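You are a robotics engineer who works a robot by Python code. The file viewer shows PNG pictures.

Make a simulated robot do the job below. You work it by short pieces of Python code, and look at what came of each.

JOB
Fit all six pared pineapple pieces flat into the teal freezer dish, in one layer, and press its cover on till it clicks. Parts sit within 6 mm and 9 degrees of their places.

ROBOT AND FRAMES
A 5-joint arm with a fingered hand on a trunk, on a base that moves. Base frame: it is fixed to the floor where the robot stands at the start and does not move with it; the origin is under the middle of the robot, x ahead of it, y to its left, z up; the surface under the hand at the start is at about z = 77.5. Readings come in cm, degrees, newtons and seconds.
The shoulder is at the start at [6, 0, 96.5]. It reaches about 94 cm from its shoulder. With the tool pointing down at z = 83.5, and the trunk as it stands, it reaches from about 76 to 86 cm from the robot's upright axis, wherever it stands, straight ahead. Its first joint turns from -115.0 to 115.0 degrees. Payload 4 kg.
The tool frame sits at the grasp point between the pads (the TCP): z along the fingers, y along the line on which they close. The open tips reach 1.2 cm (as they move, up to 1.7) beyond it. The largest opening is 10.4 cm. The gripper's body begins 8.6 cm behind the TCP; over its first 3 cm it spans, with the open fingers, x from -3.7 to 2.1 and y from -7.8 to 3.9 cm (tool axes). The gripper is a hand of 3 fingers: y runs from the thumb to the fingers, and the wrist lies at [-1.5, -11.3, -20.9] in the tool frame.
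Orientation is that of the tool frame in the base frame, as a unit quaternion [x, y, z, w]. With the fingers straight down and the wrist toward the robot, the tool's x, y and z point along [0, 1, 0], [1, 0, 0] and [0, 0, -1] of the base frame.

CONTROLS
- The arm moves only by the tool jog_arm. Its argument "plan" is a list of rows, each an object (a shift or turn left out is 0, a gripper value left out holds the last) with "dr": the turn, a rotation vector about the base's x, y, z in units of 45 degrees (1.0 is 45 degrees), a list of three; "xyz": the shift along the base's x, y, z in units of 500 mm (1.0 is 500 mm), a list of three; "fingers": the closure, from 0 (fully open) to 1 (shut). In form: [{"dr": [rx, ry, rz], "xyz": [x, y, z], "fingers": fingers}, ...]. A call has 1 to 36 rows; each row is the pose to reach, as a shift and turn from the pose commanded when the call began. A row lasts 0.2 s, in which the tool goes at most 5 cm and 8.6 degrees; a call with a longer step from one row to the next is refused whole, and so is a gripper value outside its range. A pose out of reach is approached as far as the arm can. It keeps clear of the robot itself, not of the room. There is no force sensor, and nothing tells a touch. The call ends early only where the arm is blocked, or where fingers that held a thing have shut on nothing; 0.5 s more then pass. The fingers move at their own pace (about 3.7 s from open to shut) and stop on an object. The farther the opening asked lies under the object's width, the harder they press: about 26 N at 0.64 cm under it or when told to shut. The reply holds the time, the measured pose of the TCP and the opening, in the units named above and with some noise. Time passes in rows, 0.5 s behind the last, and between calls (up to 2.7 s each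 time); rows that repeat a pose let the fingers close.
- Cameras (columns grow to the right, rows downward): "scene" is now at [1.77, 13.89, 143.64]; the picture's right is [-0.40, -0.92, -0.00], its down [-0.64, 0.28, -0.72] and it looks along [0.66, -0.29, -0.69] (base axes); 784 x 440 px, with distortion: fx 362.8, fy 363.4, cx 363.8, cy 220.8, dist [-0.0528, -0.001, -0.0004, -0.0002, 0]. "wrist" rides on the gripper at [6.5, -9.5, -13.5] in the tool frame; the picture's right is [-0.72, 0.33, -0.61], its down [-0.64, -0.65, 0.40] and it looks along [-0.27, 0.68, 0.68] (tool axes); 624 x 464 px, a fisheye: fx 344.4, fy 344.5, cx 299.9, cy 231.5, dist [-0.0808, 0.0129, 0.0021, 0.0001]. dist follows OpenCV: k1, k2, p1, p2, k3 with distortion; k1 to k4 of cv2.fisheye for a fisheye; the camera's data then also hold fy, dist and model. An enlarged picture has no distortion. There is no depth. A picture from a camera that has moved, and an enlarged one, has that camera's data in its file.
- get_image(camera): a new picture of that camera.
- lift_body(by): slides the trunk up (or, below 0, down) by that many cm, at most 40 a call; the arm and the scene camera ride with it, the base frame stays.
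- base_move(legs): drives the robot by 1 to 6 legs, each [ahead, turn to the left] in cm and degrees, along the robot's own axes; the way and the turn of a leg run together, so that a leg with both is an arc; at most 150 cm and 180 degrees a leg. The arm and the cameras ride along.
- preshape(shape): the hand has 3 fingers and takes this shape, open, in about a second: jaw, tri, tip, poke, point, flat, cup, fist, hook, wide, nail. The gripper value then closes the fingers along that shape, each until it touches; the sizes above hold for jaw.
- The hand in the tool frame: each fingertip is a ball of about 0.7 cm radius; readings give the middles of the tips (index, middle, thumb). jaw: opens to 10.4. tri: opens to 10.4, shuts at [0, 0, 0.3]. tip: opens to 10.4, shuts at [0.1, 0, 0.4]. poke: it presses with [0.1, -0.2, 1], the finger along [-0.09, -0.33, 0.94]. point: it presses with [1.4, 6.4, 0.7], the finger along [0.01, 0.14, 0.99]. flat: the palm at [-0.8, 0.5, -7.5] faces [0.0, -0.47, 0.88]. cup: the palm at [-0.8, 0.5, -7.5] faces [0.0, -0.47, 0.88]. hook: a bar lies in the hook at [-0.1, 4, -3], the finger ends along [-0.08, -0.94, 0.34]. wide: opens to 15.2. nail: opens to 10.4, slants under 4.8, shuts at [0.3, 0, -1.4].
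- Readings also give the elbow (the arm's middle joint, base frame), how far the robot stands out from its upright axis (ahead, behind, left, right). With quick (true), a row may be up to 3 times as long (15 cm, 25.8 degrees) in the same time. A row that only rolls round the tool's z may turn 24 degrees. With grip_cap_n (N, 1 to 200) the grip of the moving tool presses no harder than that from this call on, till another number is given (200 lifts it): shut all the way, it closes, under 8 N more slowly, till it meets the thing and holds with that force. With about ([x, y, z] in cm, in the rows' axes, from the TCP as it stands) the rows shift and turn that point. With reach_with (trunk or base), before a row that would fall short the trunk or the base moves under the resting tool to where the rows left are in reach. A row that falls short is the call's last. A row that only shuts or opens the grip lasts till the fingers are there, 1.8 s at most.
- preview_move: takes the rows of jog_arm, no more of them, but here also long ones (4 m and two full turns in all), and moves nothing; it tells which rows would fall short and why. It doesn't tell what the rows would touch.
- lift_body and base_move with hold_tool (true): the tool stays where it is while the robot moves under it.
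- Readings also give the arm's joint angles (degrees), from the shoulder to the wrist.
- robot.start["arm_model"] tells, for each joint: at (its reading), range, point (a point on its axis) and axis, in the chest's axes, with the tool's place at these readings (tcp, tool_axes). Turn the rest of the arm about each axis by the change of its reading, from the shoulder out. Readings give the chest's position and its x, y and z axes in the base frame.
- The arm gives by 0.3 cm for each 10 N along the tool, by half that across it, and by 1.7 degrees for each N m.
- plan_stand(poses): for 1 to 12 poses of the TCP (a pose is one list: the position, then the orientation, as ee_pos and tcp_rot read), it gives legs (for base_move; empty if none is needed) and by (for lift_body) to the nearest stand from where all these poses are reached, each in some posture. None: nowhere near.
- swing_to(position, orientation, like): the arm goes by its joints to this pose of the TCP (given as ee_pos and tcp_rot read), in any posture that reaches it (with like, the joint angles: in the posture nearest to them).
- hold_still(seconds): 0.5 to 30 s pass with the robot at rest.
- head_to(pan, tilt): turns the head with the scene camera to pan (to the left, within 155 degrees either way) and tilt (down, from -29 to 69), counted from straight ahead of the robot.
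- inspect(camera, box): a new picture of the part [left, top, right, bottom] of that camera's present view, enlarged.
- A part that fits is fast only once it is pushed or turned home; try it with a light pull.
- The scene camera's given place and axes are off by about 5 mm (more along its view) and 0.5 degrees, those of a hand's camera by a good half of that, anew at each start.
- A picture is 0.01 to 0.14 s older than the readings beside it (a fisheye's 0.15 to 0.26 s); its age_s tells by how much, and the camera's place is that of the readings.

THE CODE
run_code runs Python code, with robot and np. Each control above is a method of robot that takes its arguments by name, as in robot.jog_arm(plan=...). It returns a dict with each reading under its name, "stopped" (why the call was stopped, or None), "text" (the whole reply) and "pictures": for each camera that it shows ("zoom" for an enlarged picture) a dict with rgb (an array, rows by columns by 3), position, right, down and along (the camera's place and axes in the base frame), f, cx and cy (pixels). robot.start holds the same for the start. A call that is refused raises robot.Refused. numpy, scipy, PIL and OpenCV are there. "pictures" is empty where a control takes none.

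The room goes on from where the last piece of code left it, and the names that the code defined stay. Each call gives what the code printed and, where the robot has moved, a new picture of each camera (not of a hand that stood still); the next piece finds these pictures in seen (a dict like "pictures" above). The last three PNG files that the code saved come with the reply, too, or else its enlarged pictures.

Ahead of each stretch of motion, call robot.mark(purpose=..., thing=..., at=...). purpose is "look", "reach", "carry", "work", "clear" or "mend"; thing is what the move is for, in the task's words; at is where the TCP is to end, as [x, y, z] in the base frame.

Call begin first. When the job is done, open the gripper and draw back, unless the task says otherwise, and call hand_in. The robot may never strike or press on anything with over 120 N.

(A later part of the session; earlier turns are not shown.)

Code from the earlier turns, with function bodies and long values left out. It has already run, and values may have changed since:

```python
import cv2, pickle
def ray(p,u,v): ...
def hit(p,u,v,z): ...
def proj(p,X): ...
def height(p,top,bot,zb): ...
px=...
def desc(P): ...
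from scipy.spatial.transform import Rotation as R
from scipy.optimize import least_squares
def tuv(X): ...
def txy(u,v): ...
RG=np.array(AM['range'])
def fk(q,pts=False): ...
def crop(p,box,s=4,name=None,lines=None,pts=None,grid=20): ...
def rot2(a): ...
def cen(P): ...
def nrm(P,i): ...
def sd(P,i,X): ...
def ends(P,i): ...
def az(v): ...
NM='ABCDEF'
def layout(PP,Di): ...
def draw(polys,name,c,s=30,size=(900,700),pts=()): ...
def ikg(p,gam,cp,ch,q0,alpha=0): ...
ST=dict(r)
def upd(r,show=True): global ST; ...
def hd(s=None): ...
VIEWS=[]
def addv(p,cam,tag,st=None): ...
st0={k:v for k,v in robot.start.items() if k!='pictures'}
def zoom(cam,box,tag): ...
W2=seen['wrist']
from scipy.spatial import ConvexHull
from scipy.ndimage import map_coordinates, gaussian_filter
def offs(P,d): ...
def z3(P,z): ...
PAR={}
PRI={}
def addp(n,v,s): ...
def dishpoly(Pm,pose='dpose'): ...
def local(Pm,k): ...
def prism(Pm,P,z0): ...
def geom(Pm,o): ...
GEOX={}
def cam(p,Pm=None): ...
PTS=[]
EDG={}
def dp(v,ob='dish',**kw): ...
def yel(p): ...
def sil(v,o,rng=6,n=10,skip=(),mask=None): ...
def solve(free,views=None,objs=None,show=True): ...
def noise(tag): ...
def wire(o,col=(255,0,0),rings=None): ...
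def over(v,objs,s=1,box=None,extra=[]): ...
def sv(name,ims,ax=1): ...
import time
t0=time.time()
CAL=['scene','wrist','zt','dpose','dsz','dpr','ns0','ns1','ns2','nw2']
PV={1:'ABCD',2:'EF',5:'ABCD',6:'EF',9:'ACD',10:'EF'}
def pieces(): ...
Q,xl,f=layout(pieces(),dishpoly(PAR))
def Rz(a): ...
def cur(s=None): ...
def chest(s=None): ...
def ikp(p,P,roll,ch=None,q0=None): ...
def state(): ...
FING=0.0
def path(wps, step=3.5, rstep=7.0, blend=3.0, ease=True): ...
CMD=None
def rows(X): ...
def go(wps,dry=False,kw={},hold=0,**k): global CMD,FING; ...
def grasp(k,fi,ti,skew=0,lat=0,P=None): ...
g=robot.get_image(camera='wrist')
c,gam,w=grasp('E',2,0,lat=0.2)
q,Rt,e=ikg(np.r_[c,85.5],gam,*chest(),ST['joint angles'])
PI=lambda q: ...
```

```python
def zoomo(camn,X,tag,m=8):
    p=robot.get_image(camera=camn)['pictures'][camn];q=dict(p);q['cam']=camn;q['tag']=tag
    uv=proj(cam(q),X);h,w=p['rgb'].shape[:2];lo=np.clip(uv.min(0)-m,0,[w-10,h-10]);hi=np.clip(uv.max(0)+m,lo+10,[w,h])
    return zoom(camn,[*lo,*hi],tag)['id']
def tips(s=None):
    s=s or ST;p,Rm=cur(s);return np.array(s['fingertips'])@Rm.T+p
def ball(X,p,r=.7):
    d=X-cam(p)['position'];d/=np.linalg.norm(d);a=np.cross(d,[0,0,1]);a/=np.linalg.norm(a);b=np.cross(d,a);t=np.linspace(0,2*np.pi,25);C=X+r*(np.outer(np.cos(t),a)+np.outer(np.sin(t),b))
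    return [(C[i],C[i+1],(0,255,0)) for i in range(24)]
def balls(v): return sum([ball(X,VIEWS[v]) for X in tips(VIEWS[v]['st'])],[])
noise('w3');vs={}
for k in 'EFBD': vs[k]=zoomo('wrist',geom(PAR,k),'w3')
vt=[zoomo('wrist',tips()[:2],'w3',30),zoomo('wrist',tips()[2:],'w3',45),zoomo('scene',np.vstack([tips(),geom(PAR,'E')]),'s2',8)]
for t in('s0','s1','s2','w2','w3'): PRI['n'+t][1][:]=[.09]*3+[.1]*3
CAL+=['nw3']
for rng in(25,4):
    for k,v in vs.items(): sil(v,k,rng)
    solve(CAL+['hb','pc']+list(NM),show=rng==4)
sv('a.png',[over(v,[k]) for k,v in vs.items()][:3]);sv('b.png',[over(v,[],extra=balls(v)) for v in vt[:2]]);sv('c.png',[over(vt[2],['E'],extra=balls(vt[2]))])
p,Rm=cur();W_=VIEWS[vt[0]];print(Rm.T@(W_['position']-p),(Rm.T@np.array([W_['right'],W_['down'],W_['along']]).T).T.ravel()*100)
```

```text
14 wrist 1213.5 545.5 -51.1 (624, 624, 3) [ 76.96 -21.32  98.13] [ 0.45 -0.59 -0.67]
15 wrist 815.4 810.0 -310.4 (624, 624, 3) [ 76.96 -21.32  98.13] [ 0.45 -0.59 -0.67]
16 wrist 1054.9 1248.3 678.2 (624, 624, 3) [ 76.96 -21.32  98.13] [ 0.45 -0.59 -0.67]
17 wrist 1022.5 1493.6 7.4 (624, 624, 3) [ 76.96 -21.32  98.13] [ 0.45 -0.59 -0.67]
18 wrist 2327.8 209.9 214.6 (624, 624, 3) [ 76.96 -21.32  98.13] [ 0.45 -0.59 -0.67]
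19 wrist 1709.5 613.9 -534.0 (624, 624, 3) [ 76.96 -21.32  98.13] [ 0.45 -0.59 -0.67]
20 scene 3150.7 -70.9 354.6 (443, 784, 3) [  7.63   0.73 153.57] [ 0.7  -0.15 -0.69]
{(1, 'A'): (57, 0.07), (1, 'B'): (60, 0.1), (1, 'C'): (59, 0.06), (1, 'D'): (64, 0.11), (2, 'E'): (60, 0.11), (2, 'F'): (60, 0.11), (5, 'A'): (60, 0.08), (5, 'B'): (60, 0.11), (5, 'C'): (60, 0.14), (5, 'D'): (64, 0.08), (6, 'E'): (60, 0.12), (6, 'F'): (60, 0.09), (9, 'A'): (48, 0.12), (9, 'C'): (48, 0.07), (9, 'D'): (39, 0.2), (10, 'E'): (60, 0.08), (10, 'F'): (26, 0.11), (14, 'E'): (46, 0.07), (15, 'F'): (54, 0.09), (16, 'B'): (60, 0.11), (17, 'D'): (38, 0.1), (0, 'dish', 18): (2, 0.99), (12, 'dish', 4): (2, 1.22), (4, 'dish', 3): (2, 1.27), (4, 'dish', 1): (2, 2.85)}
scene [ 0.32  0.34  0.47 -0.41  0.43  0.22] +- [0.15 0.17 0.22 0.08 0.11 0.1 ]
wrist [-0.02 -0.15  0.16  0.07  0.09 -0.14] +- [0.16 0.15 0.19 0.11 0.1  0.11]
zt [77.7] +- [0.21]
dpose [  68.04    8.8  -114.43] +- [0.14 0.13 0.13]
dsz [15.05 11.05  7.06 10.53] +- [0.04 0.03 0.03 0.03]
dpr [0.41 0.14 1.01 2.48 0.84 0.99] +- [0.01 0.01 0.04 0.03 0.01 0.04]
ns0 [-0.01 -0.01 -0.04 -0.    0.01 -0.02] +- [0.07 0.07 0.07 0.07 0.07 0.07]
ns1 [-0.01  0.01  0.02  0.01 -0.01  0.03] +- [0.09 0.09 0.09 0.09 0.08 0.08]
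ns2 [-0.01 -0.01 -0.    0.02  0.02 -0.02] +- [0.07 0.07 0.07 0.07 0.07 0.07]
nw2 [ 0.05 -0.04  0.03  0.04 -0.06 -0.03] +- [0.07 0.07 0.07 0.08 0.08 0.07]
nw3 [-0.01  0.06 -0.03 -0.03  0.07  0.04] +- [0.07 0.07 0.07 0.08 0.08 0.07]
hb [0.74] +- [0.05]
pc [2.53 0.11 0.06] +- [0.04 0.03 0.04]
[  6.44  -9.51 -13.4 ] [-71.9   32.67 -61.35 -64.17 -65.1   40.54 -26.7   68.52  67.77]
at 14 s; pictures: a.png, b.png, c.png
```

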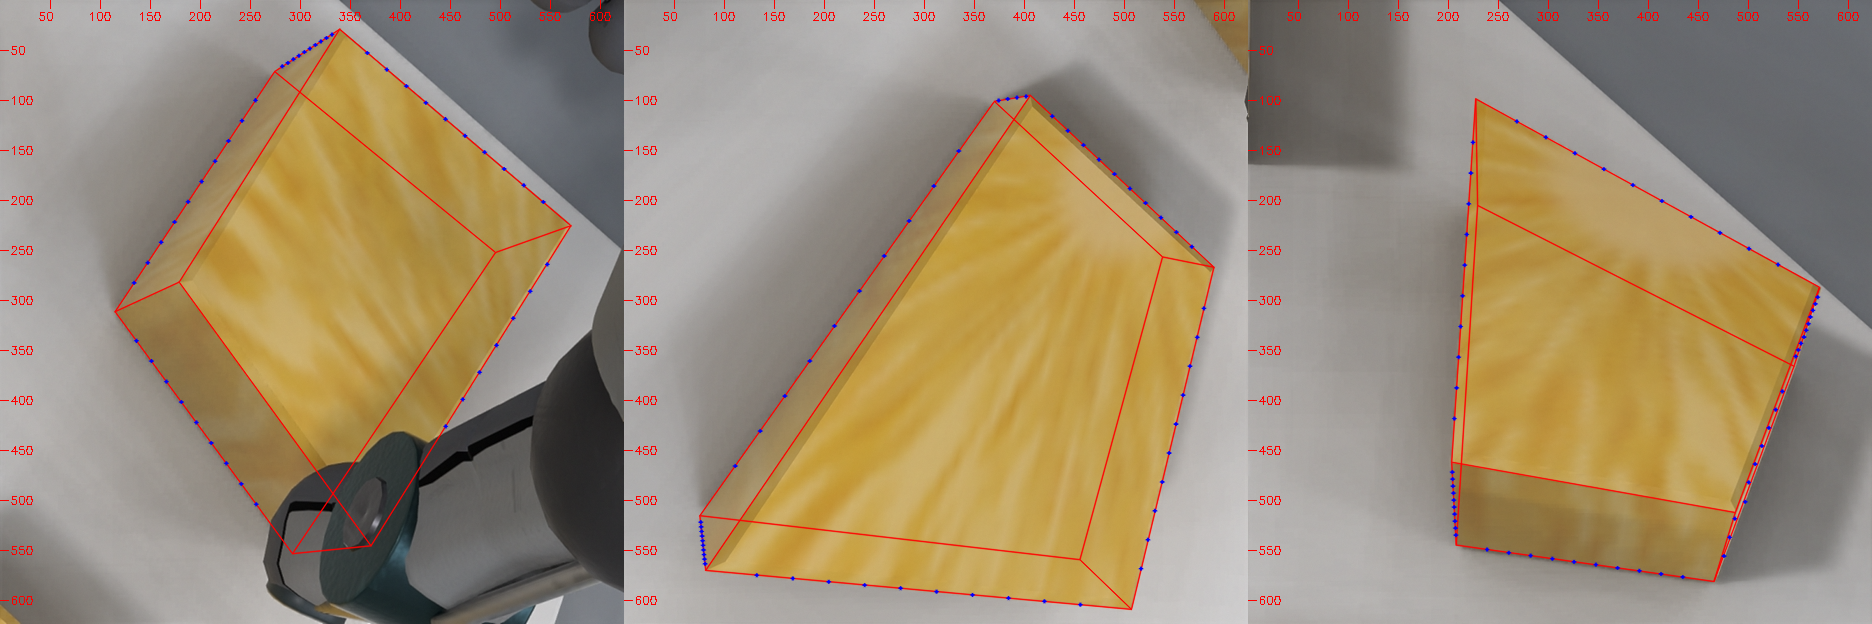

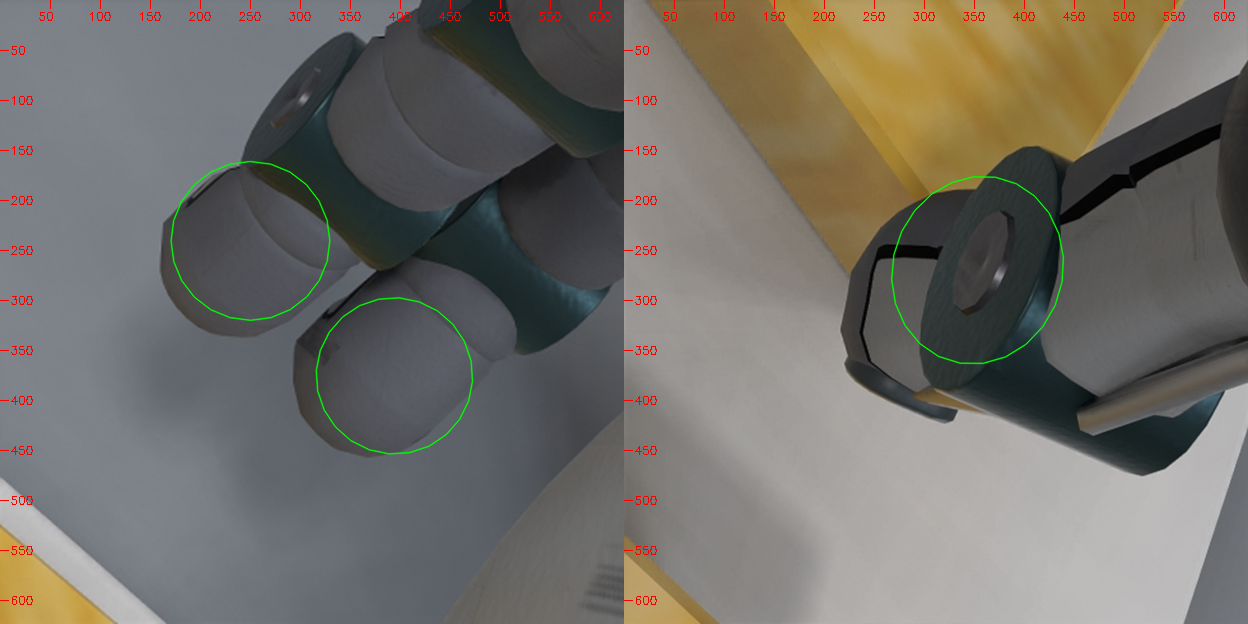

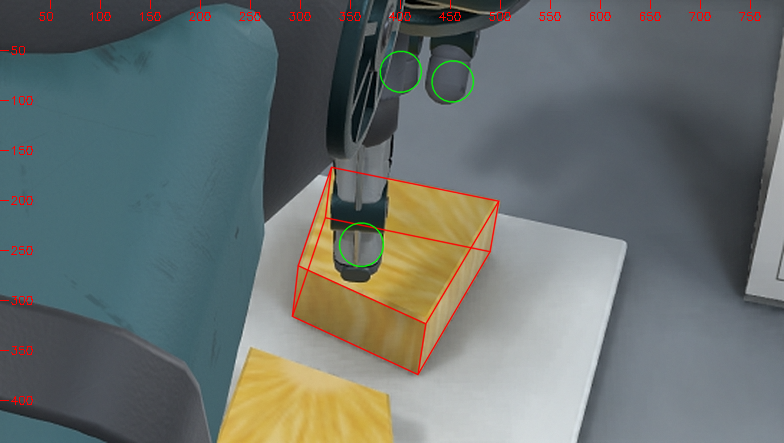

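```python
def ztop(): return PAR['zt'][0]+PAR['hb'][0]+PAR['pc'][0]
def grip(f,hold=1,**kw):
    global FING
    r=upd(robot.jog_arm(plan=[dict(fingers=f)]*(1+hold),**kw));FING=f
    if r['stopped']: print(r['text'])
    return r
c,gam,w=grasp('E',2,0,lat=0.2);tgt=np.r_[c,ztop()-0.25];q,Rt,e=ikg(tgt,gam,*chest(),ST['joint angles'],alpha=2)
bias=cur()[0]-CMD[0];print(tgt,q,bias)
r=go([[*(tgt-0.7*bias),PI(q),q[6]-0.2,0.24]],step=1.5)
r=grip(1.0,grip_cap_n=8)
```

```text
[ 81.76 -32.19  80.72] [95.43 57.77  0.   72.76  0.   10.44 -3.06] [-0.07  0.17 -0.11]
{'stopped': None, 'clock': 14.8, 'ee_pos': [81.69, -32.43, 80.72], 'tcp_rot': [0.866, 0.5, -0.005, 0.026], 'width': 7.63, 'fingertips': [[0.66, 4.7, 0.44], [-1.15, 4.59, 0.38], [0.02, -4.9, 0.29]], 'joint angles': [95.4, 57.6, 0.0, 73.0, 0.0, 10.2, -3.2], 'robot x, y, heading': [17.41, 0.16, 62.9], 'chest position': [17.48, 0.06, 106.53]} hd 62.96 uv [ 37.06 -39.16]
4 rows; err [-0.12 -0.12 -0.08] [-0.09 -0.29 -0.05]
{'stopped': None, 'clock': 16.3, 'ee_pos': [81.71, -32.43, 80.7], 'tcp_rot': [0.866, 0.5, -0.005, 0.024], 'width': 5.53, 'fingertips': [[0.58, 3.28, 0.36], [-1.18, 3.5, 0.4], [0.04, -3.52, 0.28]], 'joint angles': [95.4, 57.7, 0.0, 72.9, 0.0, 10.3, -3.2], 'robot x, y, heading': [17.41, 0.16, 62.9], 'chest position': [17.5, 0.05, 106.52]} hd 62.96 uv [ 37.06 -39.13]
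at 16 s; pictures: scene, wrist
```

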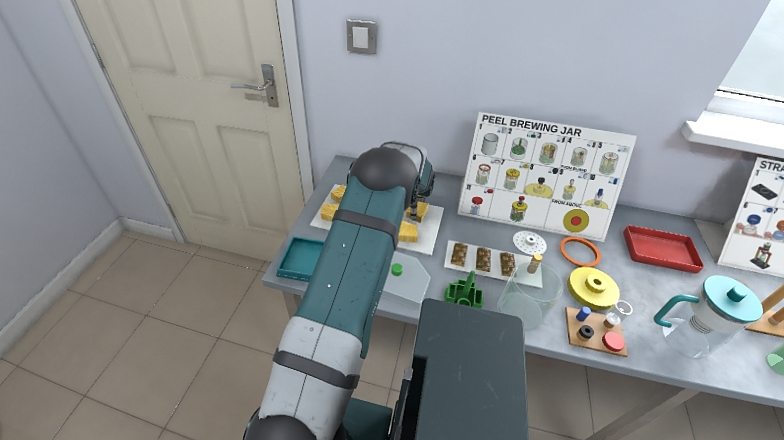

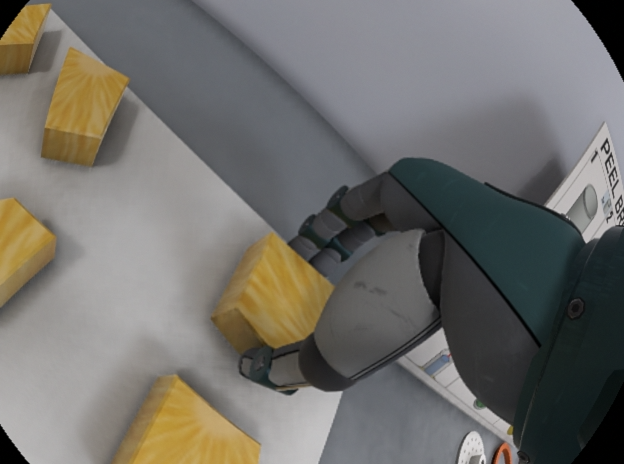

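```python
noise('w4');noise('s4')
vE=zoomo('wrist',geom(PAR,'E'),'w4',25);vS=zoomo('scene',np.vstack([geom(PAR,'F'),geom(PAR,'E')]),'s4',6);vF=zoomo('wrist',geom(PAR,'F'),'w4');vB=zoomo('wrist',geom(PAR,'B'),'w4')
for rng in(25,4):
    sil(vF,'F',rng);sil(vB,'B',rng);sil(vS,'F',min(rng,8));solve(['nw4','ns4'],views=[vF,vB,vS],show=rng==4)
sv('a.png',[over(vE,['E'],1.5,extra=balls(vE))]);sv('b.png',[over(vS,['E','F'],1.5,extra=balls(vS))])
```

```text
21 wrist 873.5 384.0 81.4 (624, 624, 3) [ 76.53 -21.3   93.49] [ 0.47 -0.61 -0.64]
22 scene 2918.4 7.5 224.0 (443, 784, 3) [  7.64   0.73 153.57] [ 0.7  -0.15 -0.69]
23 wrist 725.2 693.5 -229.6 (624, 624, 3) [ 76.53 -21.3   93.49] [ 0.47 -0.61 -0.64]
24 wrist 744.1 1018.1 752.7 (624, 624, 3) [ 76.53 -21.3   93.49] [ 0.47 -0.61 -0.64]
{(23, 'F'): (38, 0.09), (24, 'B'): (60, 0.21), (22, 'F'): (39, 0.07)}
nw4 [ 0.    0.03  0.08 -0.03 -0.    0.05] +- [0.01 0.01 0.01 0.05 0.04 0.02]
ns4 [-0.02  0.   -0.01  0.    0.02 -0.01] +- [0.06 0.06 0.06 0.05 0.04 0.05]
at 16 s; pictures: a.png, b.png
```

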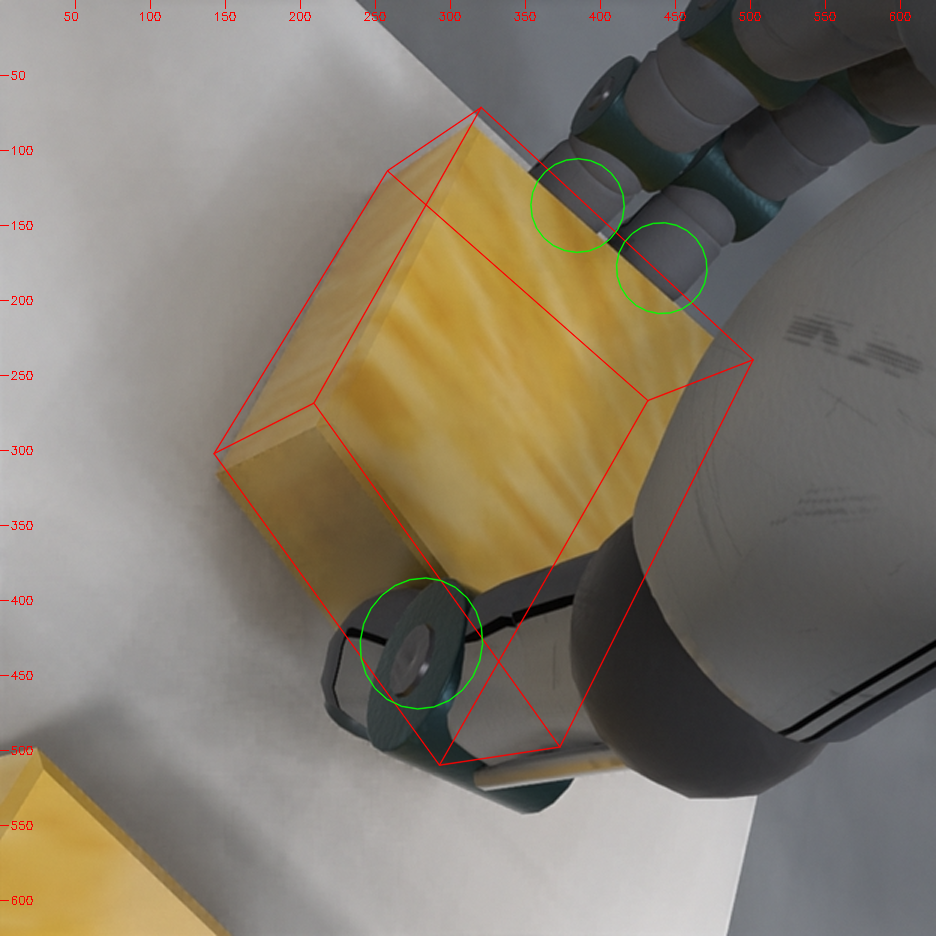

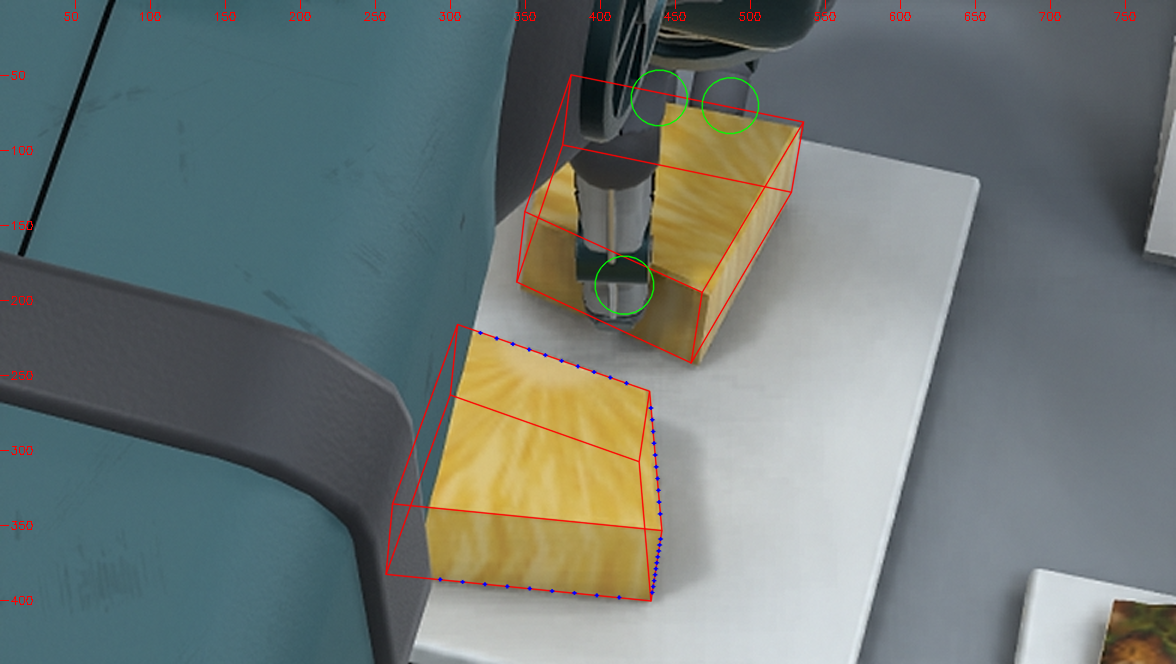

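```python
Q,xl,f=layout(pieces(),dishpoly(PAR))
robot.mark(purpose='carry',thing='pineapple piece',at=[*cen(Q['E']).round(1),81.2])
s_=np.r_[CMD[0],PI(q),q[6]-0.2]
r=go([[s_[0],s_[1],s_[2]+6,s_[3],s_[4],1.0]],step=1.5)
```

```text
{'stopped': None, 'clock': 17.8, 'ee_pos': [81.78, -32.24, 86.71], 'tcp_rot': [0.866, 0.5, -0.005, 0.024], 'width': 5.49, 'fingertips': [[0.58, 3.28, 0.36], [-1.18, 3.5, 0.4], [0.04, -3.47, 0.31]], 'joint angles': [95.4, 51.7, 0.0, 73.4, 0.0, 15.7, -3.2], 'robot x, y, heading': [17.41, 0.16, 62.9], 'chest position': [17.5, 0.05, 106.52]} hd 62.96 uv [ 37.06 -39.13]
6 rows; err [-0.03  0.07 -0.09] [ 0.11 -0.18 -0.05]
at 18 s; pictures: scene, wrist
```

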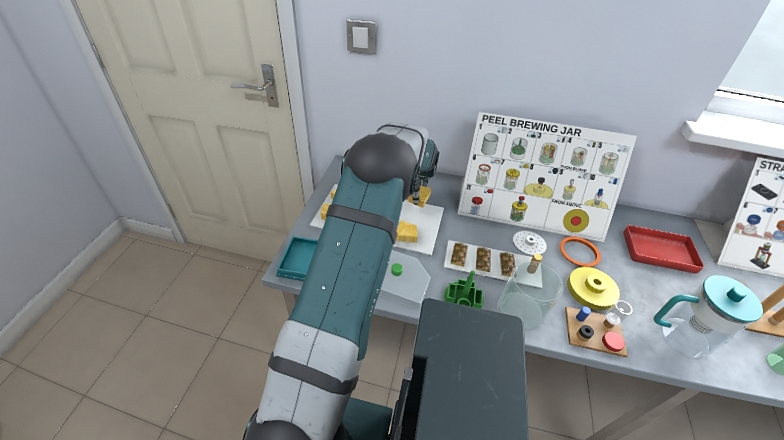

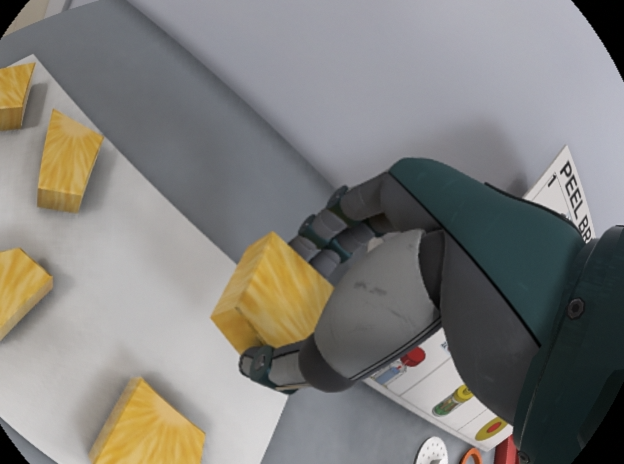

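```python
def T(p,Rm): M=np.eye(4);M[:3,:3]=Rm;M[:3,3]=p;return M
def Tx(x): return T(x[:3],R.from_euler('zxy',x[3:],degrees=True).as_matrix())
def xT(M): return np.r_[M[:3,3],R.from_matrix(M[:3,:3]).as_euler('zxy',degrees=True)]
def Tc(v): q=cam(VIEWS[v]);return T(q['position'],R.from_matrix(np.array([q['right'],q['down'],q['along']]).T).as_matrix())
inv=np.linalg.inv
def zb(): return PAR['zt'][0]+PAR['hb'][0]
def zf(): return PAR['zt'][0]+PAR['dpr'][2]
def fit(o,vs,rngs=(25,10,4,3),extra=[],show=True):
    for rng in rngs:
        for v in vs: sil(v,o,rng if VIEWS[v]['cam']=='wrist' else min(rng,10),n=14)
        solve([o]+extra,views=vs,objs=[o],show=show and rng==rngs[-1])
addp('Eh4',[*cen(pieces()['E']),zb(),0,0,0],[1,1,1,10,10,10]);fit('Eh4',[vE]);print('flat z',zb());fit('Eh4',[vE,vS])
noise('w5');noise('s5')
addp('Eh5',xT(T(*cur())@inv(T(*cur(VIEWS[vE]['st'])))@Tx(PAR['Eh4'])),[1,1,1,10,10,10])
vE5=zoomo('wrist',geom(PAR,'Eh5'),'w5',10);vS5=zoomo('scene',np.vstack([geom(PAR,'F'),geom(PAR,'Eh5')]),'s5',4);vF=zoomo('wrist',geom(PAR,'F'),'w5');vB=zoomo('wrist',geom(PAR,'B'),'w5')
for rng in(25,4):
    sil(vF,'F',rng);sil(vB,'B',rng);sil(vS5,'F',min(rng,8));solve(['nw5','ns5'],views=[vF,vB,vS5],objs=['F','B'],show=rng==4)
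fit('Eh5',[vE5]);fit('Eh5',[vE5,vS5])
print(xT(inv(Tc(vE))@Tx(PAR['Eh4'])),xT(inv(Tc(vE5))@Tx(PAR['Eh5'])))
sv('a.png',[over(vE,['Eh4']),over(vE5,['Eh5'])]);sv('b.png',[over(vS5,['Eh5','F'],1.5)])
```

```text
{(21, 'Eh4'): (49, 0.08)}
Eh4 [ 81.69 -32.57  78.16   1.5    0.44   0.62] +- [0.06 0.06 0.09 0.32 0.56 1.07]
flat z 78.43775927339557
{(21, 'Eh4'): (46, 0.18), (22, 'Eh4'): (62, 0.23)}
Eh4 [ 81.44 -32.3   78.52   2.05   1.62   1.46] +- [0.01 0.01 0.01 0.11 0.27 0.27]
25 wrist 1014.3 414.9 35.2 (624, 624, 3) [ 76.63 -21.43  99.62] [ 0.47 -0.61 -0.64]
26 scene 2436.3 64.3 274.2 (443, 784, 3) [  7.65   0.73 153.57] [ 0.7  -0.15 -0.69]
27 wrist 796.8 860.2 -317.7 (624, 624, 3) [ 76.63 -21.43  99.62] [ 0.47 -0.61 -0.64]
28 wrist 1094.6 1332.5 625.3 (624, 624, 3) [ 76.63 -21.43  99.62] [ 0.47 -0.61 -0.64]
{(27, 'F'): (54, 0.12), (28, 'B'): (60, 0.32), (26, 'F'): (43, 0.08)}
nw5 [-0.17  0.11 -0.55 -0.01  0.04  0.08] +- [0.02 0.02 0.01 0.05 0.04 0.01]
ns5 [-0.02 -0.   -0.01  0.    0.03 -0.01] +- [0.06 0.06 0.06 0.05 0.04 0.05]
{(25, 'Eh5'): (53, 0.4)}
Eh5 [ 81.36 -32.22  84.15   0.18   3.89   5.54] +- [0.02 0.02 0.03 0.21 0.27 0.43]
{(25, 'Eh5'): (53, 0.67), (26, 'Eh5'): (51, 1.72)}
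Eh5 [ 81.33 -32.19  84.19   1.43   4.92   5.52] +- [0.01 0.01 0.02 0.17 0.25 0.29]
[  -1.93    4.68   18.5  -104.91   24.68  132.28] [  -1.92    4.62   18.26 -107.92   27.61  127.43]
at 18 s; pictures: a.png, b.png
```

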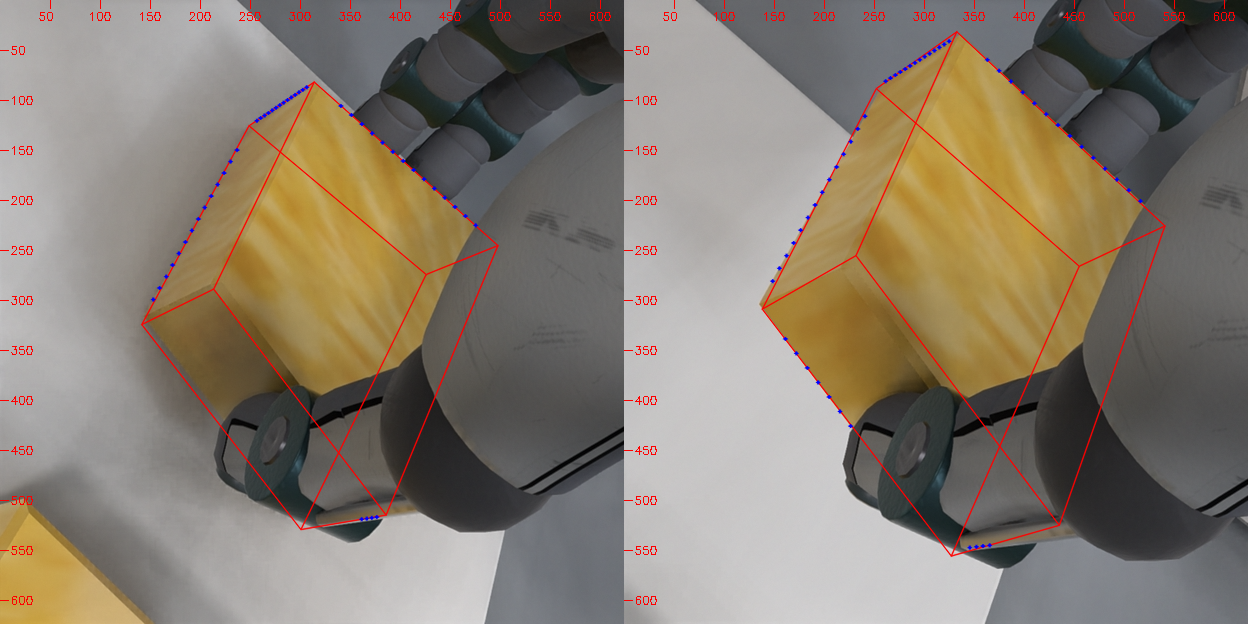

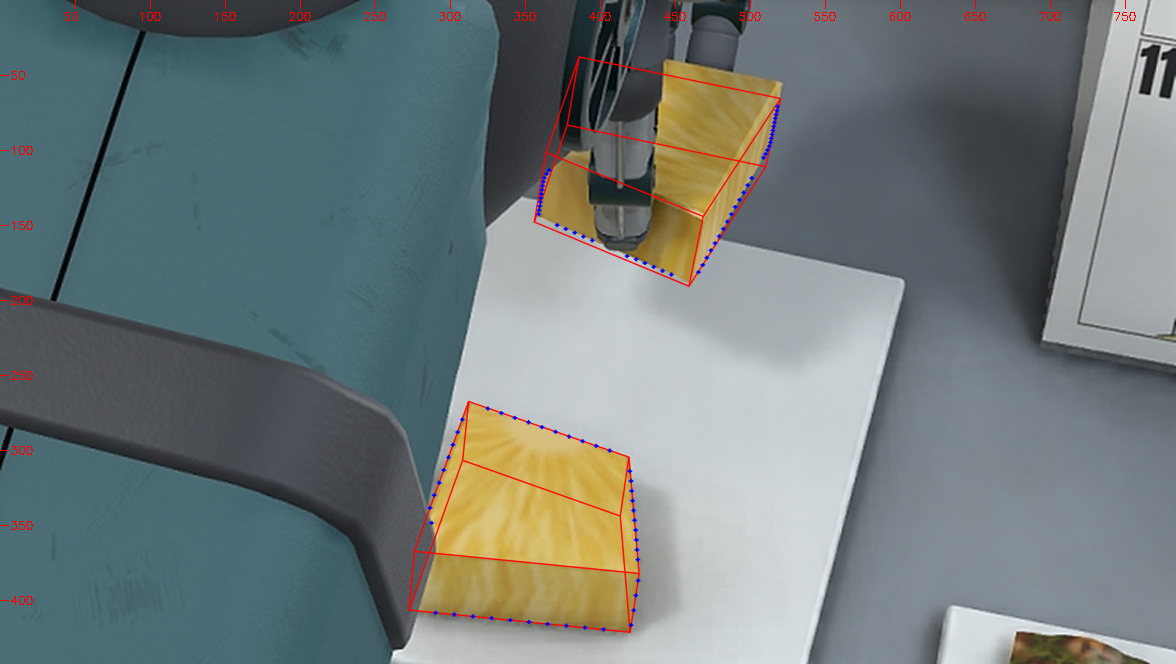

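```python
print([(v['id'],v['age_s']) for v in VIEWS[14:]])
g=robot.get_image(camera='wrist');print(g['taken'],g['text'],g['pictures']['wrist']['age_s'],g['pictures']['wrist']['position'])
for i in range(4):
    t=f'w5{i}';noise(t);v=zoomo('wrist',geom(PAR,'F'),t)
    for rng in(25,4): sil(v,'F',rng);solve(['n'+t],views=[v],show=False)
    print(VIEWS[v]['age_s'],PAR['n'+t])
p=VIEWS[21];print(p['rgb'][370,165:200:3]);print(p['rgb'][230,185:215:3])
```

```text
[(14, 0.224), (15, 0.224), (16, 0.224), (17, 0.224), (18, 0.224), (19, 0.224), (20, 0.078), (21, 0.237), (22, 0.092), (23, 0.237), (24, 0.237), (25, 0.236), (26, 0.09), (27, 0.236), (28, 0.236)]
 taken 0.236 [ 76.63 -21.43  99.62]
29 wrist 796.8 860.2 -317.7 (624, 624, 3) [ 76.63 -21.43  99.62] [ 0.47 -0.61 -0.64]
0.236 [-0.17  0.09 -0.53  0.05  0.03  0.01]
30 wrist 796.8 860.2 -317.7 (624, 624, 3) [ 76.63 -21.43  99.62] [ 0.47 -0.61 -0.64]
0.236 [-0.17  0.09 -0.53  0.05  0.03  0.01]
31 wrist 796.8 860.2 -317.7 (624, 624, 3) [ 76.63 -21.43  99.62] [ 0.47 -0.61 -0.64]
0.236 [-0.17  0.09 -0.53  0.05  0.03  0.01]
32 wrist 796.8 860.2 -317.7 (624, 624, 3) [ 76.63 -21.43  99.62] [ 0.47 -0.61 -0.64]
0.236 [-0.17  0.09 -0.53  0.05  0.03  0.01]
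[[108  99  90]
 [106  98  90]
 [104  96  87]
 [103  95  86]
 [102  94  85]
 [ 94  87  78]
 [ 94  85  73]
 [111  93  59]
 [109  88  50]
 [107  87  48]
 [108  88  50]
 [105  84  47]]
[[124 116 109]
 [123 115 106]
 [129 115  95]
 [141 119  81]
 [145 122  82]
 [144 122  82]
 [147 125  86]
 [150 128  89]
 [153 131  94]
 [151 130  92]]
at 18 s; pictures: 071_zoom.png, 073_zoom.png, 075_zoom.png
```

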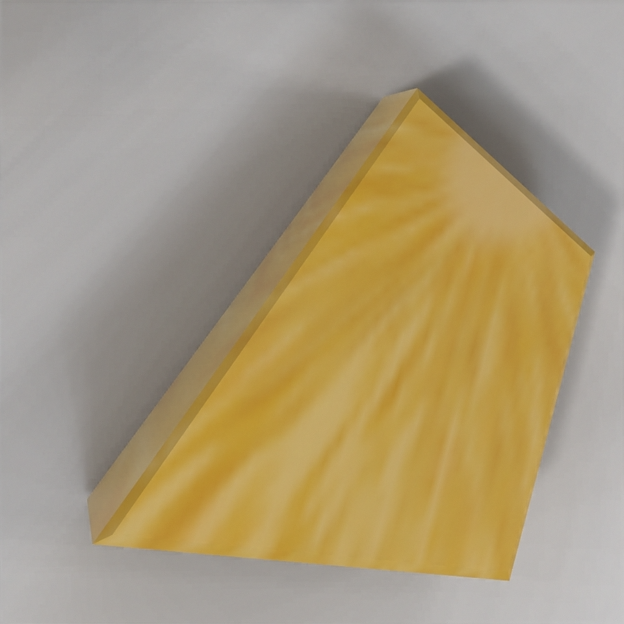

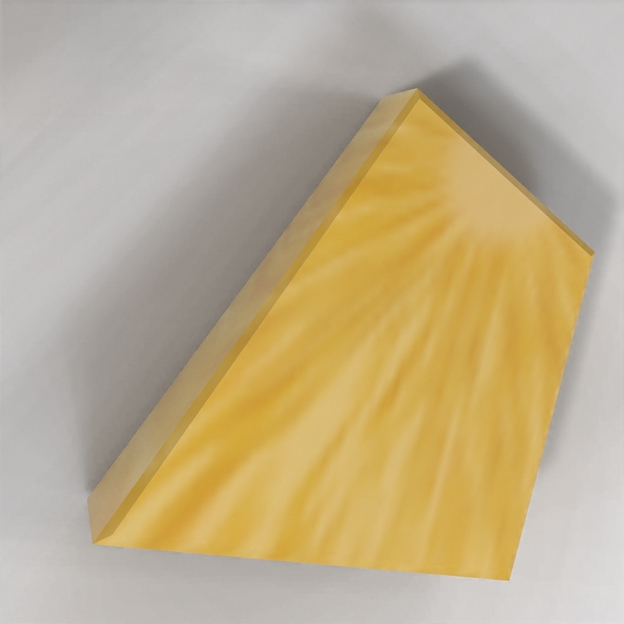

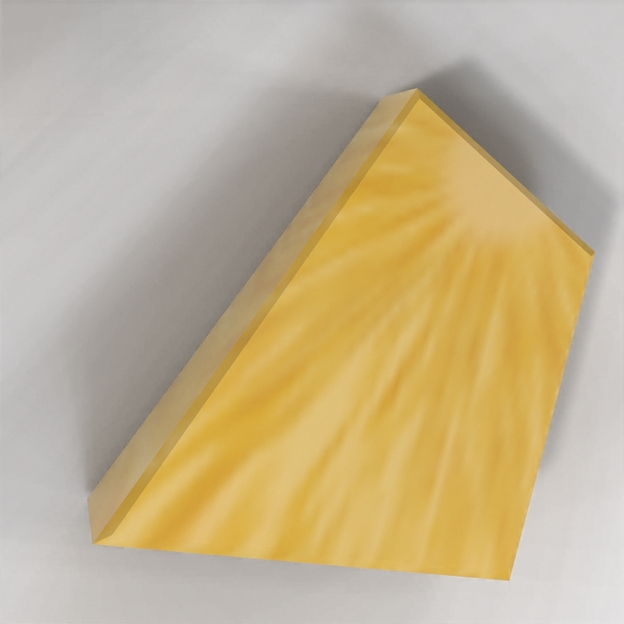

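```python
for k in [k for k in EDG if k[0]>=29]: EDG.pop(k)
from matplotlib.path import Path as _P
```

```text
Traceback (most recent call last):
  File "code22", line 3, in <module>
    from matplotlib.path import Path as _P
ModuleNotFoundError: No module named 'matplotlib'
at 18 s; pictures: none, as the robot has not moved
```

```python
KW=np.array([[344.4,0,299.9],[0,344.5,231.5],[0,0,1]]);DW=np.array(W2['dist'])
PALM=np.array([(294,345),(315,308),(340,266),(382,228),(624,150),(624,464),(520,464),(380,385),(330,402),(294,385)],np.float32)
def handmask(p):
    if p['cam']!='wrist': return lambda c:False
    q=cam(p);tp=tips(p['st'])-q['position'];tp=np.stack([tp@q['right'],tp@q['down'],tp@q['along']],1)
    F=lambda X:cv2.fisheye.projectPoints(np.array(X,float).reshape(-1,1,3),np.zeros(3),np.zeros(3),KW,DW)[0][:,0]
    tp=F(tp);segs=[(tp[2],np.array([322,366.]),31),(tp[0],np.array([370,192.]),17),(tp[1],np.array([380,215.]),17)]
    def m(c,fing=False):
        u=F([(c[0]-p['cx'])/p['f'],(c[1]-p['cy'])/p['f'],1])[0]
        if cv2.pointPolygonTest(PALM,(float(u[0]),float(u[1])),False)>=0: return True
        for a,b,r_ in segs[:3 if fing else 1]:
            t=np.clip((u-a)@(b-a)/((b-a)@(b-a)),0,1)
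            if np.linalg.norm(a+t*(b-a)-u)<r_: return True
        return False
    return m
def sat(p):
    if 'Sa' not in p:
        f=p['rgb'].astype(float);p['Sa']=yel(p)/(gaussian_filter((f[...,0]+f[...,1])/2,.7)+10)
    return p['Sa']
def hulls(v,objs): return [cv2.convexHull(proj(cam(VIEWS[v]),geom(PAR,o)).astype(np.float32)) for o in objs]
def occl(hs,c,m=5): return any(cv2.pointPolygonTest(h,(float(c[0]),float(c[1])),True)>-m for h in hs)
def sil(v,o,rng=6,n=10,occ=()):
    p=VIEWS[v];uv=proj(cam(p),geom(PAR,o));h=ConvexHull(uv).vertices;Y=yel(p);Sa=sat(p);Hh,Ww=Y.shape;out=[];s=np.arange(-rng-4,rng+4.01,.25);mask=handmask(p);hs=hulls(v,occ)
    for i,j in zip(h,np.roll(h,-1)):
        e=uv[j]-uv[i];L=np.linalg.norm(e)
        if L<16: continue
        nn=np.array([e[1],-e[0]])/L
        for t in np.linspace(.08,.92,n if L>40 else 4):
            c=uv[i]+t*e
            if not(rng+5<c[0]<Ww-rng-6 and rng+5<c[1]<Hh-rng-6) or mask(c) or occl(hs,c): continue
            X=c+s[:,None]*nn;y,sa=[np.mean([map_coordinates(I,(X+k*e/L).T[::-1],order=1) for k in(-1.5,0,1.5)],0) for I in(Y,Sa)]
            g=-np.gradient(gaussian_filter(y,2))
            ok=np.zeros(len(s),bool);ok[16:-16]=(sa[:-32]>.24)&(y[:-32]>22)&(sa[32:]<np.minimum(.26,sa[:-32]-.13));g=g*ok;m=g.argmax()
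            if g[m]<=0.6: continue
            ss=s[m-12]+.25*np.clip((y[m-12:m+12]+y[m-11:m+13])/2-y[m+12],0,y[m-12]-y[m+12]).sum()/(y[m-12]-y[m+12])
            out.append((i,j,*(c+ss*nn)))
    if out: EDG[(v,o)]=np.array(out)
    else: EDG.pop((v,o),None)
    return len(out)
def gedges(v,o,pairs,rng=2.5,n=10,occ=(),thr=1.2,key='g',fing=False,teal=False):
    p=VIEWS[v];q=cam(p);G=geom(PAR,o);uv=proj(q,G);Hh,Ww=p['rgb'].shape[:2];mask=handmask(p);hs=hulls(v,occ);out=[];s=np.arange(-rng-1,rng+1.01,.25)
    if 'L' not in p: p['L']=gaussian_filter(p['rgb'].astype(float)@[.3,.55,.15],.8)
    for pr in pairs:
        i,j=pr[:2];e=uv[j]-uv[i];L=np.linalg.norm(e)
        if L<20 or min((G[[i,j]]-q['position'])@q['along'])<1: continue
        nn=np.array([e[1],-e[0]])/L;sg=0
        if len(pr)>2: sg=np.sign((uv[pr[2]]-uv[i])@nn)
        ts=np.linspace(.06,.94,200);C=uv[i]+ts[:,None]*e;ts=ts[(C[:,0]>rng+8)&(C[:,0]<Ww-rng-9)&(C[:,1]>rng+8)&(C[:,1]<Hh-rng-9)]
        if len(ts)<3: continue
        for t in np.linspace(ts[0],ts[-1],int(min(n,max(2,(ts[-1]-ts[0])*L/8)))):
            c=uv[i]+t*e
            if mask(c,fing) if p['cam']=='wrist' else False: continue
            if occl(hs,c,rng+5): continue
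            X=c+s[:,None]*nn;y=np.mean([map_coordinates(p['L'],(X+k*e/L).T[::-1],order=1) for k in range(-5,6,2)],0)
            g=np.gradient(gaussian_filter(y,2))*4;g=g*sg if sg else np.abs(g);m=g[4:-4].argmax()+4
            if g[m]<thr or g[m]<g[m-1] or g[m]<g[m+1]: continue
            d=.5*(g[m-1]-g[m+1])/(g[m-1]-2*g[m]+g[m+1]-1e-9);cc=c+(s[m]+.25*d)*nn
            if teal:
                u=(cc+sg*2.5*nn).round().astype(int);col=p['rgb'][u[1],u[0]].astype(int)
                if col[1]-col[0]<15: continue
            out.append((i,j,*cc))
    if out: EDG[(v,o,key)]=np.array(out)
    else: EDG.pop((v,o,key),None)
    return len(out)
def inner(v,o,rng=2.5,occ=()):
    G=geom(PAR,o);n=len(G)//4;C=cam(VIEWS[v])['position'];vis=lambda a,b,c:(lambda N,d:N@d/np.linalg.norm(N)/np.linalg.norm(d))(np.cross(G[b]-G[a],G[c]-G[a]),C-G[a])>.2
    side=[vis(2*n+i,2*n+(i+1)%n,n+i) for i in range(n)];chf=[vis(n+i,n+(i+1)%n,i) for i in range(n)];pr=[]
    for i in range(n):
        j=(i+1)%n
        if side[i]: pr.append((n+i,n+j))
        if side[i]: pr.append((i,j))
        if side[i] and side[i-1]: pr.append((n+i,2*n+i))
    return gedges(v,o,pr,rng,occ=occ,thr=1.5)
def fit(o,vs,rngs=(25,10,4,3,3),extra=[],show=True,occ=()):
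    for v in vs: EDG.pop((v,o,'g'),None)
    for it,rng in enumerate(rngs):
        for v in vs:
            sil(v,o,rng if VIEWS[v]['cam']=='wrist' else min(rng,10),n=14,occ=occ)
            if rng<=3 and VIEWS[v]['cam']=='wrist': inner(v,o,occ=occ)
        solve([o]+extra,views=vs,objs=[o],show=show and it==len(rngs)-1)
PV.update({14:'E',15:'F',16:'B',17:'D',23:'F',24:'B',27:'F',28:'B'});PRI['nw5'][1][:3]=1;CAL+=['nw4','nw5']
for it in range(2):
    for v,ks in PV.items():
        for k in ks:
            sil(v,k,3)
            if v>=14: inner(v,k)
    solve(CAL+['hb','pc']+list(NM),views=list(PV)+[0,4,7,8,11,12,13],objs=list(NM)+['dish'],show=it==1)
Q,xl,f=layout(pieces(),dishpoly(PAR));print(xl[:18].reshape(6,3),xl[18:],np.abs(f).max())
fit('Eh4',[vE]);print('flat',zb());fit('Eh5',[vE5])
print(xT(inv(Tc(vE))@Tx(PAR['Eh4'])),xT(inv(Tc(vE5))@Tx(PAR['Eh5'])))
sv('a.png',[over(vE,['Eh4']),over(vE5,['Eh5']),over(14,['E'])])
```

```text
{(1, 'A'): (57, 0.12), (1, 'B'): (60, 0.2), (1, 'C'): (58, 0.06), (1, 'D'): (64, 0.1), (2, 'E'): (54, 0.08), (2, 'F'): (60, 0.1), (5, 'A'): (60, 0.09), (5, 'B'): (60, 0.19), (5, 'C'): (60, 0.08), (5, 'D'): (64, 0.09), (6, 'E'): (60, 0.1), (6, 'F'): (60, 0.1), (9, 'A'): (48, 0.15), (9, 'C'): (48, 0.12), (9, 'D'): (7, 0.18), (10, 'E'): (60, 0.08), (10, 'F'): (25, 0.09), (14, 'E'): (41, 0.09), (15, 'F'): (54, 0.14), (16, 'B'): (60, 0.13), (17, 'D'): (38, 0.07), (23, 'F'): (38, 0.08), (24, 'B'): (60, 0.22), (27, 'F'): (54, 0.08), (28, 'B'): (60, 0.26), (14, 'E', 'g'): (7, 0.06), (16, 'B', 'g'): (11, 0.11), (23, 'F', 'g'): (17, 0.08), (24, 'B', 'g'): (12, 0.05), (28, 'B', 'g'): (17, 0.02), (0, 'dish', 18): (2, 0.98), (12, 'dish', 4): (2, 1.28), (4, 'dish', 3): (2, 1.28), (4, 'dish', 1): (2, 2.86)}
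scene [ 0.31  0.34  0.42 -0.41  0.43  0.22] +- [0.15 0.17 0.21 0.08 0.11 0.1 ]
wrist [-0.01 -0.18  0.15  0.1   0.14 -0.19] +- [0.16 0.15 0.18 0.1  0.08 0.1 ]
zt [77.68] +- [0.2]
dpose [  68.06    8.81 -114.43] +- [0.13 0.13 0.13]
dsz [15.06 11.06  7.06 10.54] +- [0.04 0.03 0.03 0.02]
dpr [0.41 0.14 1.01 2.48 0.84 0.99] +- [0.01 0.01 0.04 0.03 0.01 0.04]
ns0 [-0.01 -0.01 -0.04 -0.01  0.02 -0.03] +- [0.07 0.07 0.07 0.07 0.07 0.07]
ns1 [-0.01  0.02  0.02  0.02 -0.    0.04] +- [0.09 0.09 0.08 0.09 0.08 0.08]
ns2 [-0.01 -0.02  0.    0.01  0.02 -0.03] +- [0.07 0.07 0.07 0.07 0.07 0.07]
nw2 [ 0.04 -0.03 -0.    0.08 -0.04 -0.06] +- [0.07 0.06 0.07 0.06 0.07 0.05]
nw3 [ 0.01  0.03 -0.06  0.03  0.11 -0.02] +- [0.05 0.05 0.05 0.07 0.06 0.04]
nw4 [-0.    0.01  0.04 -0.01 -0.02  0.01] +- [0.05 0.05 0.05 0.05 0.05 0.04]
nw5 [-0.19  0.11 -0.6  -0.03  0.    0.03] +- [0.05 0.05 0.05 0.05 0.05 0.04]
hb [0.74] +- [0.05]
pc [2.54 0.12 0.06] +- [0.04 0.   0.04]
[[ 69.49   5.85  30.63]
 [ 72.21  -1.45 147.58]
 [ 65.27  -3.55 173.42]
 [ 69.93  -5.16 -91.06]
 [ 74.22   2.91   5.58]
 [ 67.46   1.23  -4.14]] [0.06 0.13] 0.008326310288295224
{(21, 'Eh4'): (45, 0.15), (21, 'Eh4', 'g'): (26, 0.09)}
Eh4 [ 81.73 -32.61  78.14   1.64   0.5    0.34] +- [0.02 0.02 0.03 0.11 0.14 0.22]
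flat 78.41681332084904
{(25, 'Eh5'): (46, 0.2), (25, 'Eh5', 'g'): (29, 0.11)}
Eh5 [ 81.73 -32.61  83.58   1.57   1.87  -0.44] +- [0.02 0.02 0.03 0.09 0.13 0.21]
[  -1.99    4.68   19.03 -104.68   23.95  133.76] [  -2.04    4.64   19.07 -105.21   22.91  132.55]
at 18 s; pictures: a.png
```

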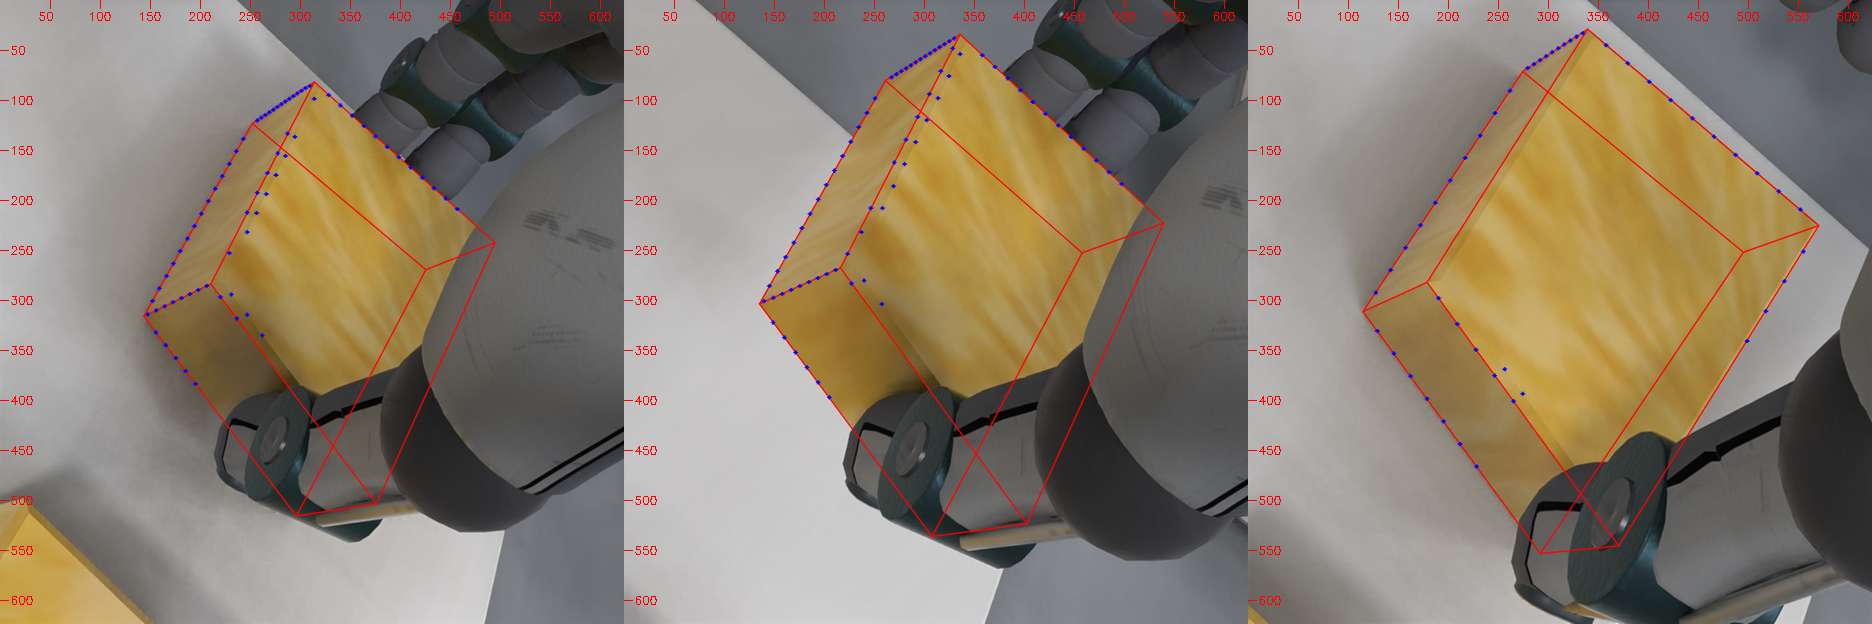

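```python
def gsq(Pm,o):
    x=Pm[o];k=o[3];G=prism(Pm,local(Pm,k),0);a=SQD[k];b=rot2(90)@a
    G[:,:2]+=np.outer(G[:,:2]@a,a)*x[6]/100+np.outer(G[:,:2]@b,b)*x[7]/100;G[:,2]*=1+x[8]/100
    return R.from_euler('zxy',x[3:6],degrees=True).apply(G)+x[:3]
GEOX['sq_']=gsq;SQD={'E':nrm(pieces()['E'],2)}
addp('sq_E4',[81.5,-32.35,zb(),1.7,0,0,-2,0,0],[1,1,1,10,10,10,3,3,3]);fit('sq_E4',[vE,vS],rngs=(8,4,3,3))
addp('sq_E4',[81.5,-32.35,zb(),1.7,0,0,-2,0,0],[1,1,.01,10,.1,.1,3,3,3]);fit('sq_E4',[vE,vS],rngs=(8,4,3,3))
sv('a.png',[over(vE,['sq_E4'],2.5,(120,60,500,440))]);sv('b.png',[over(vS,['sq_E4'],4,(320,30,560,260))])
```

```text
{(21, 'sq_E4'): (45, 0.19), (22, 'sq_E4'): (64, 0.53), (21, 'sq_E4', 'g'): (26, 0.08)}
sq_E4 [ 81.61 -32.4   78.43   1.63   0.42   0.27  -2.27  -0.73  -0.83] +- [0.01 0.01 0.02 0.11 0.19 0.26 0.5  0.22 0.72]
{(21, 'sq_E4'): (45, 0.26), (22, 'sq_E4'): (65, 0.5), (21, 'sq_E4', 'g'): (25, 0.18)}
sq_E4 [ 81.61 -32.41  78.42   1.7    0.07   0.01  -2.86  -0.71   0.05] +- [0.01 0.01 0.01 0.09 0.09 0.09 0.3  0.17 0.57]
at 18 s; pictures: a.png, b.png
```

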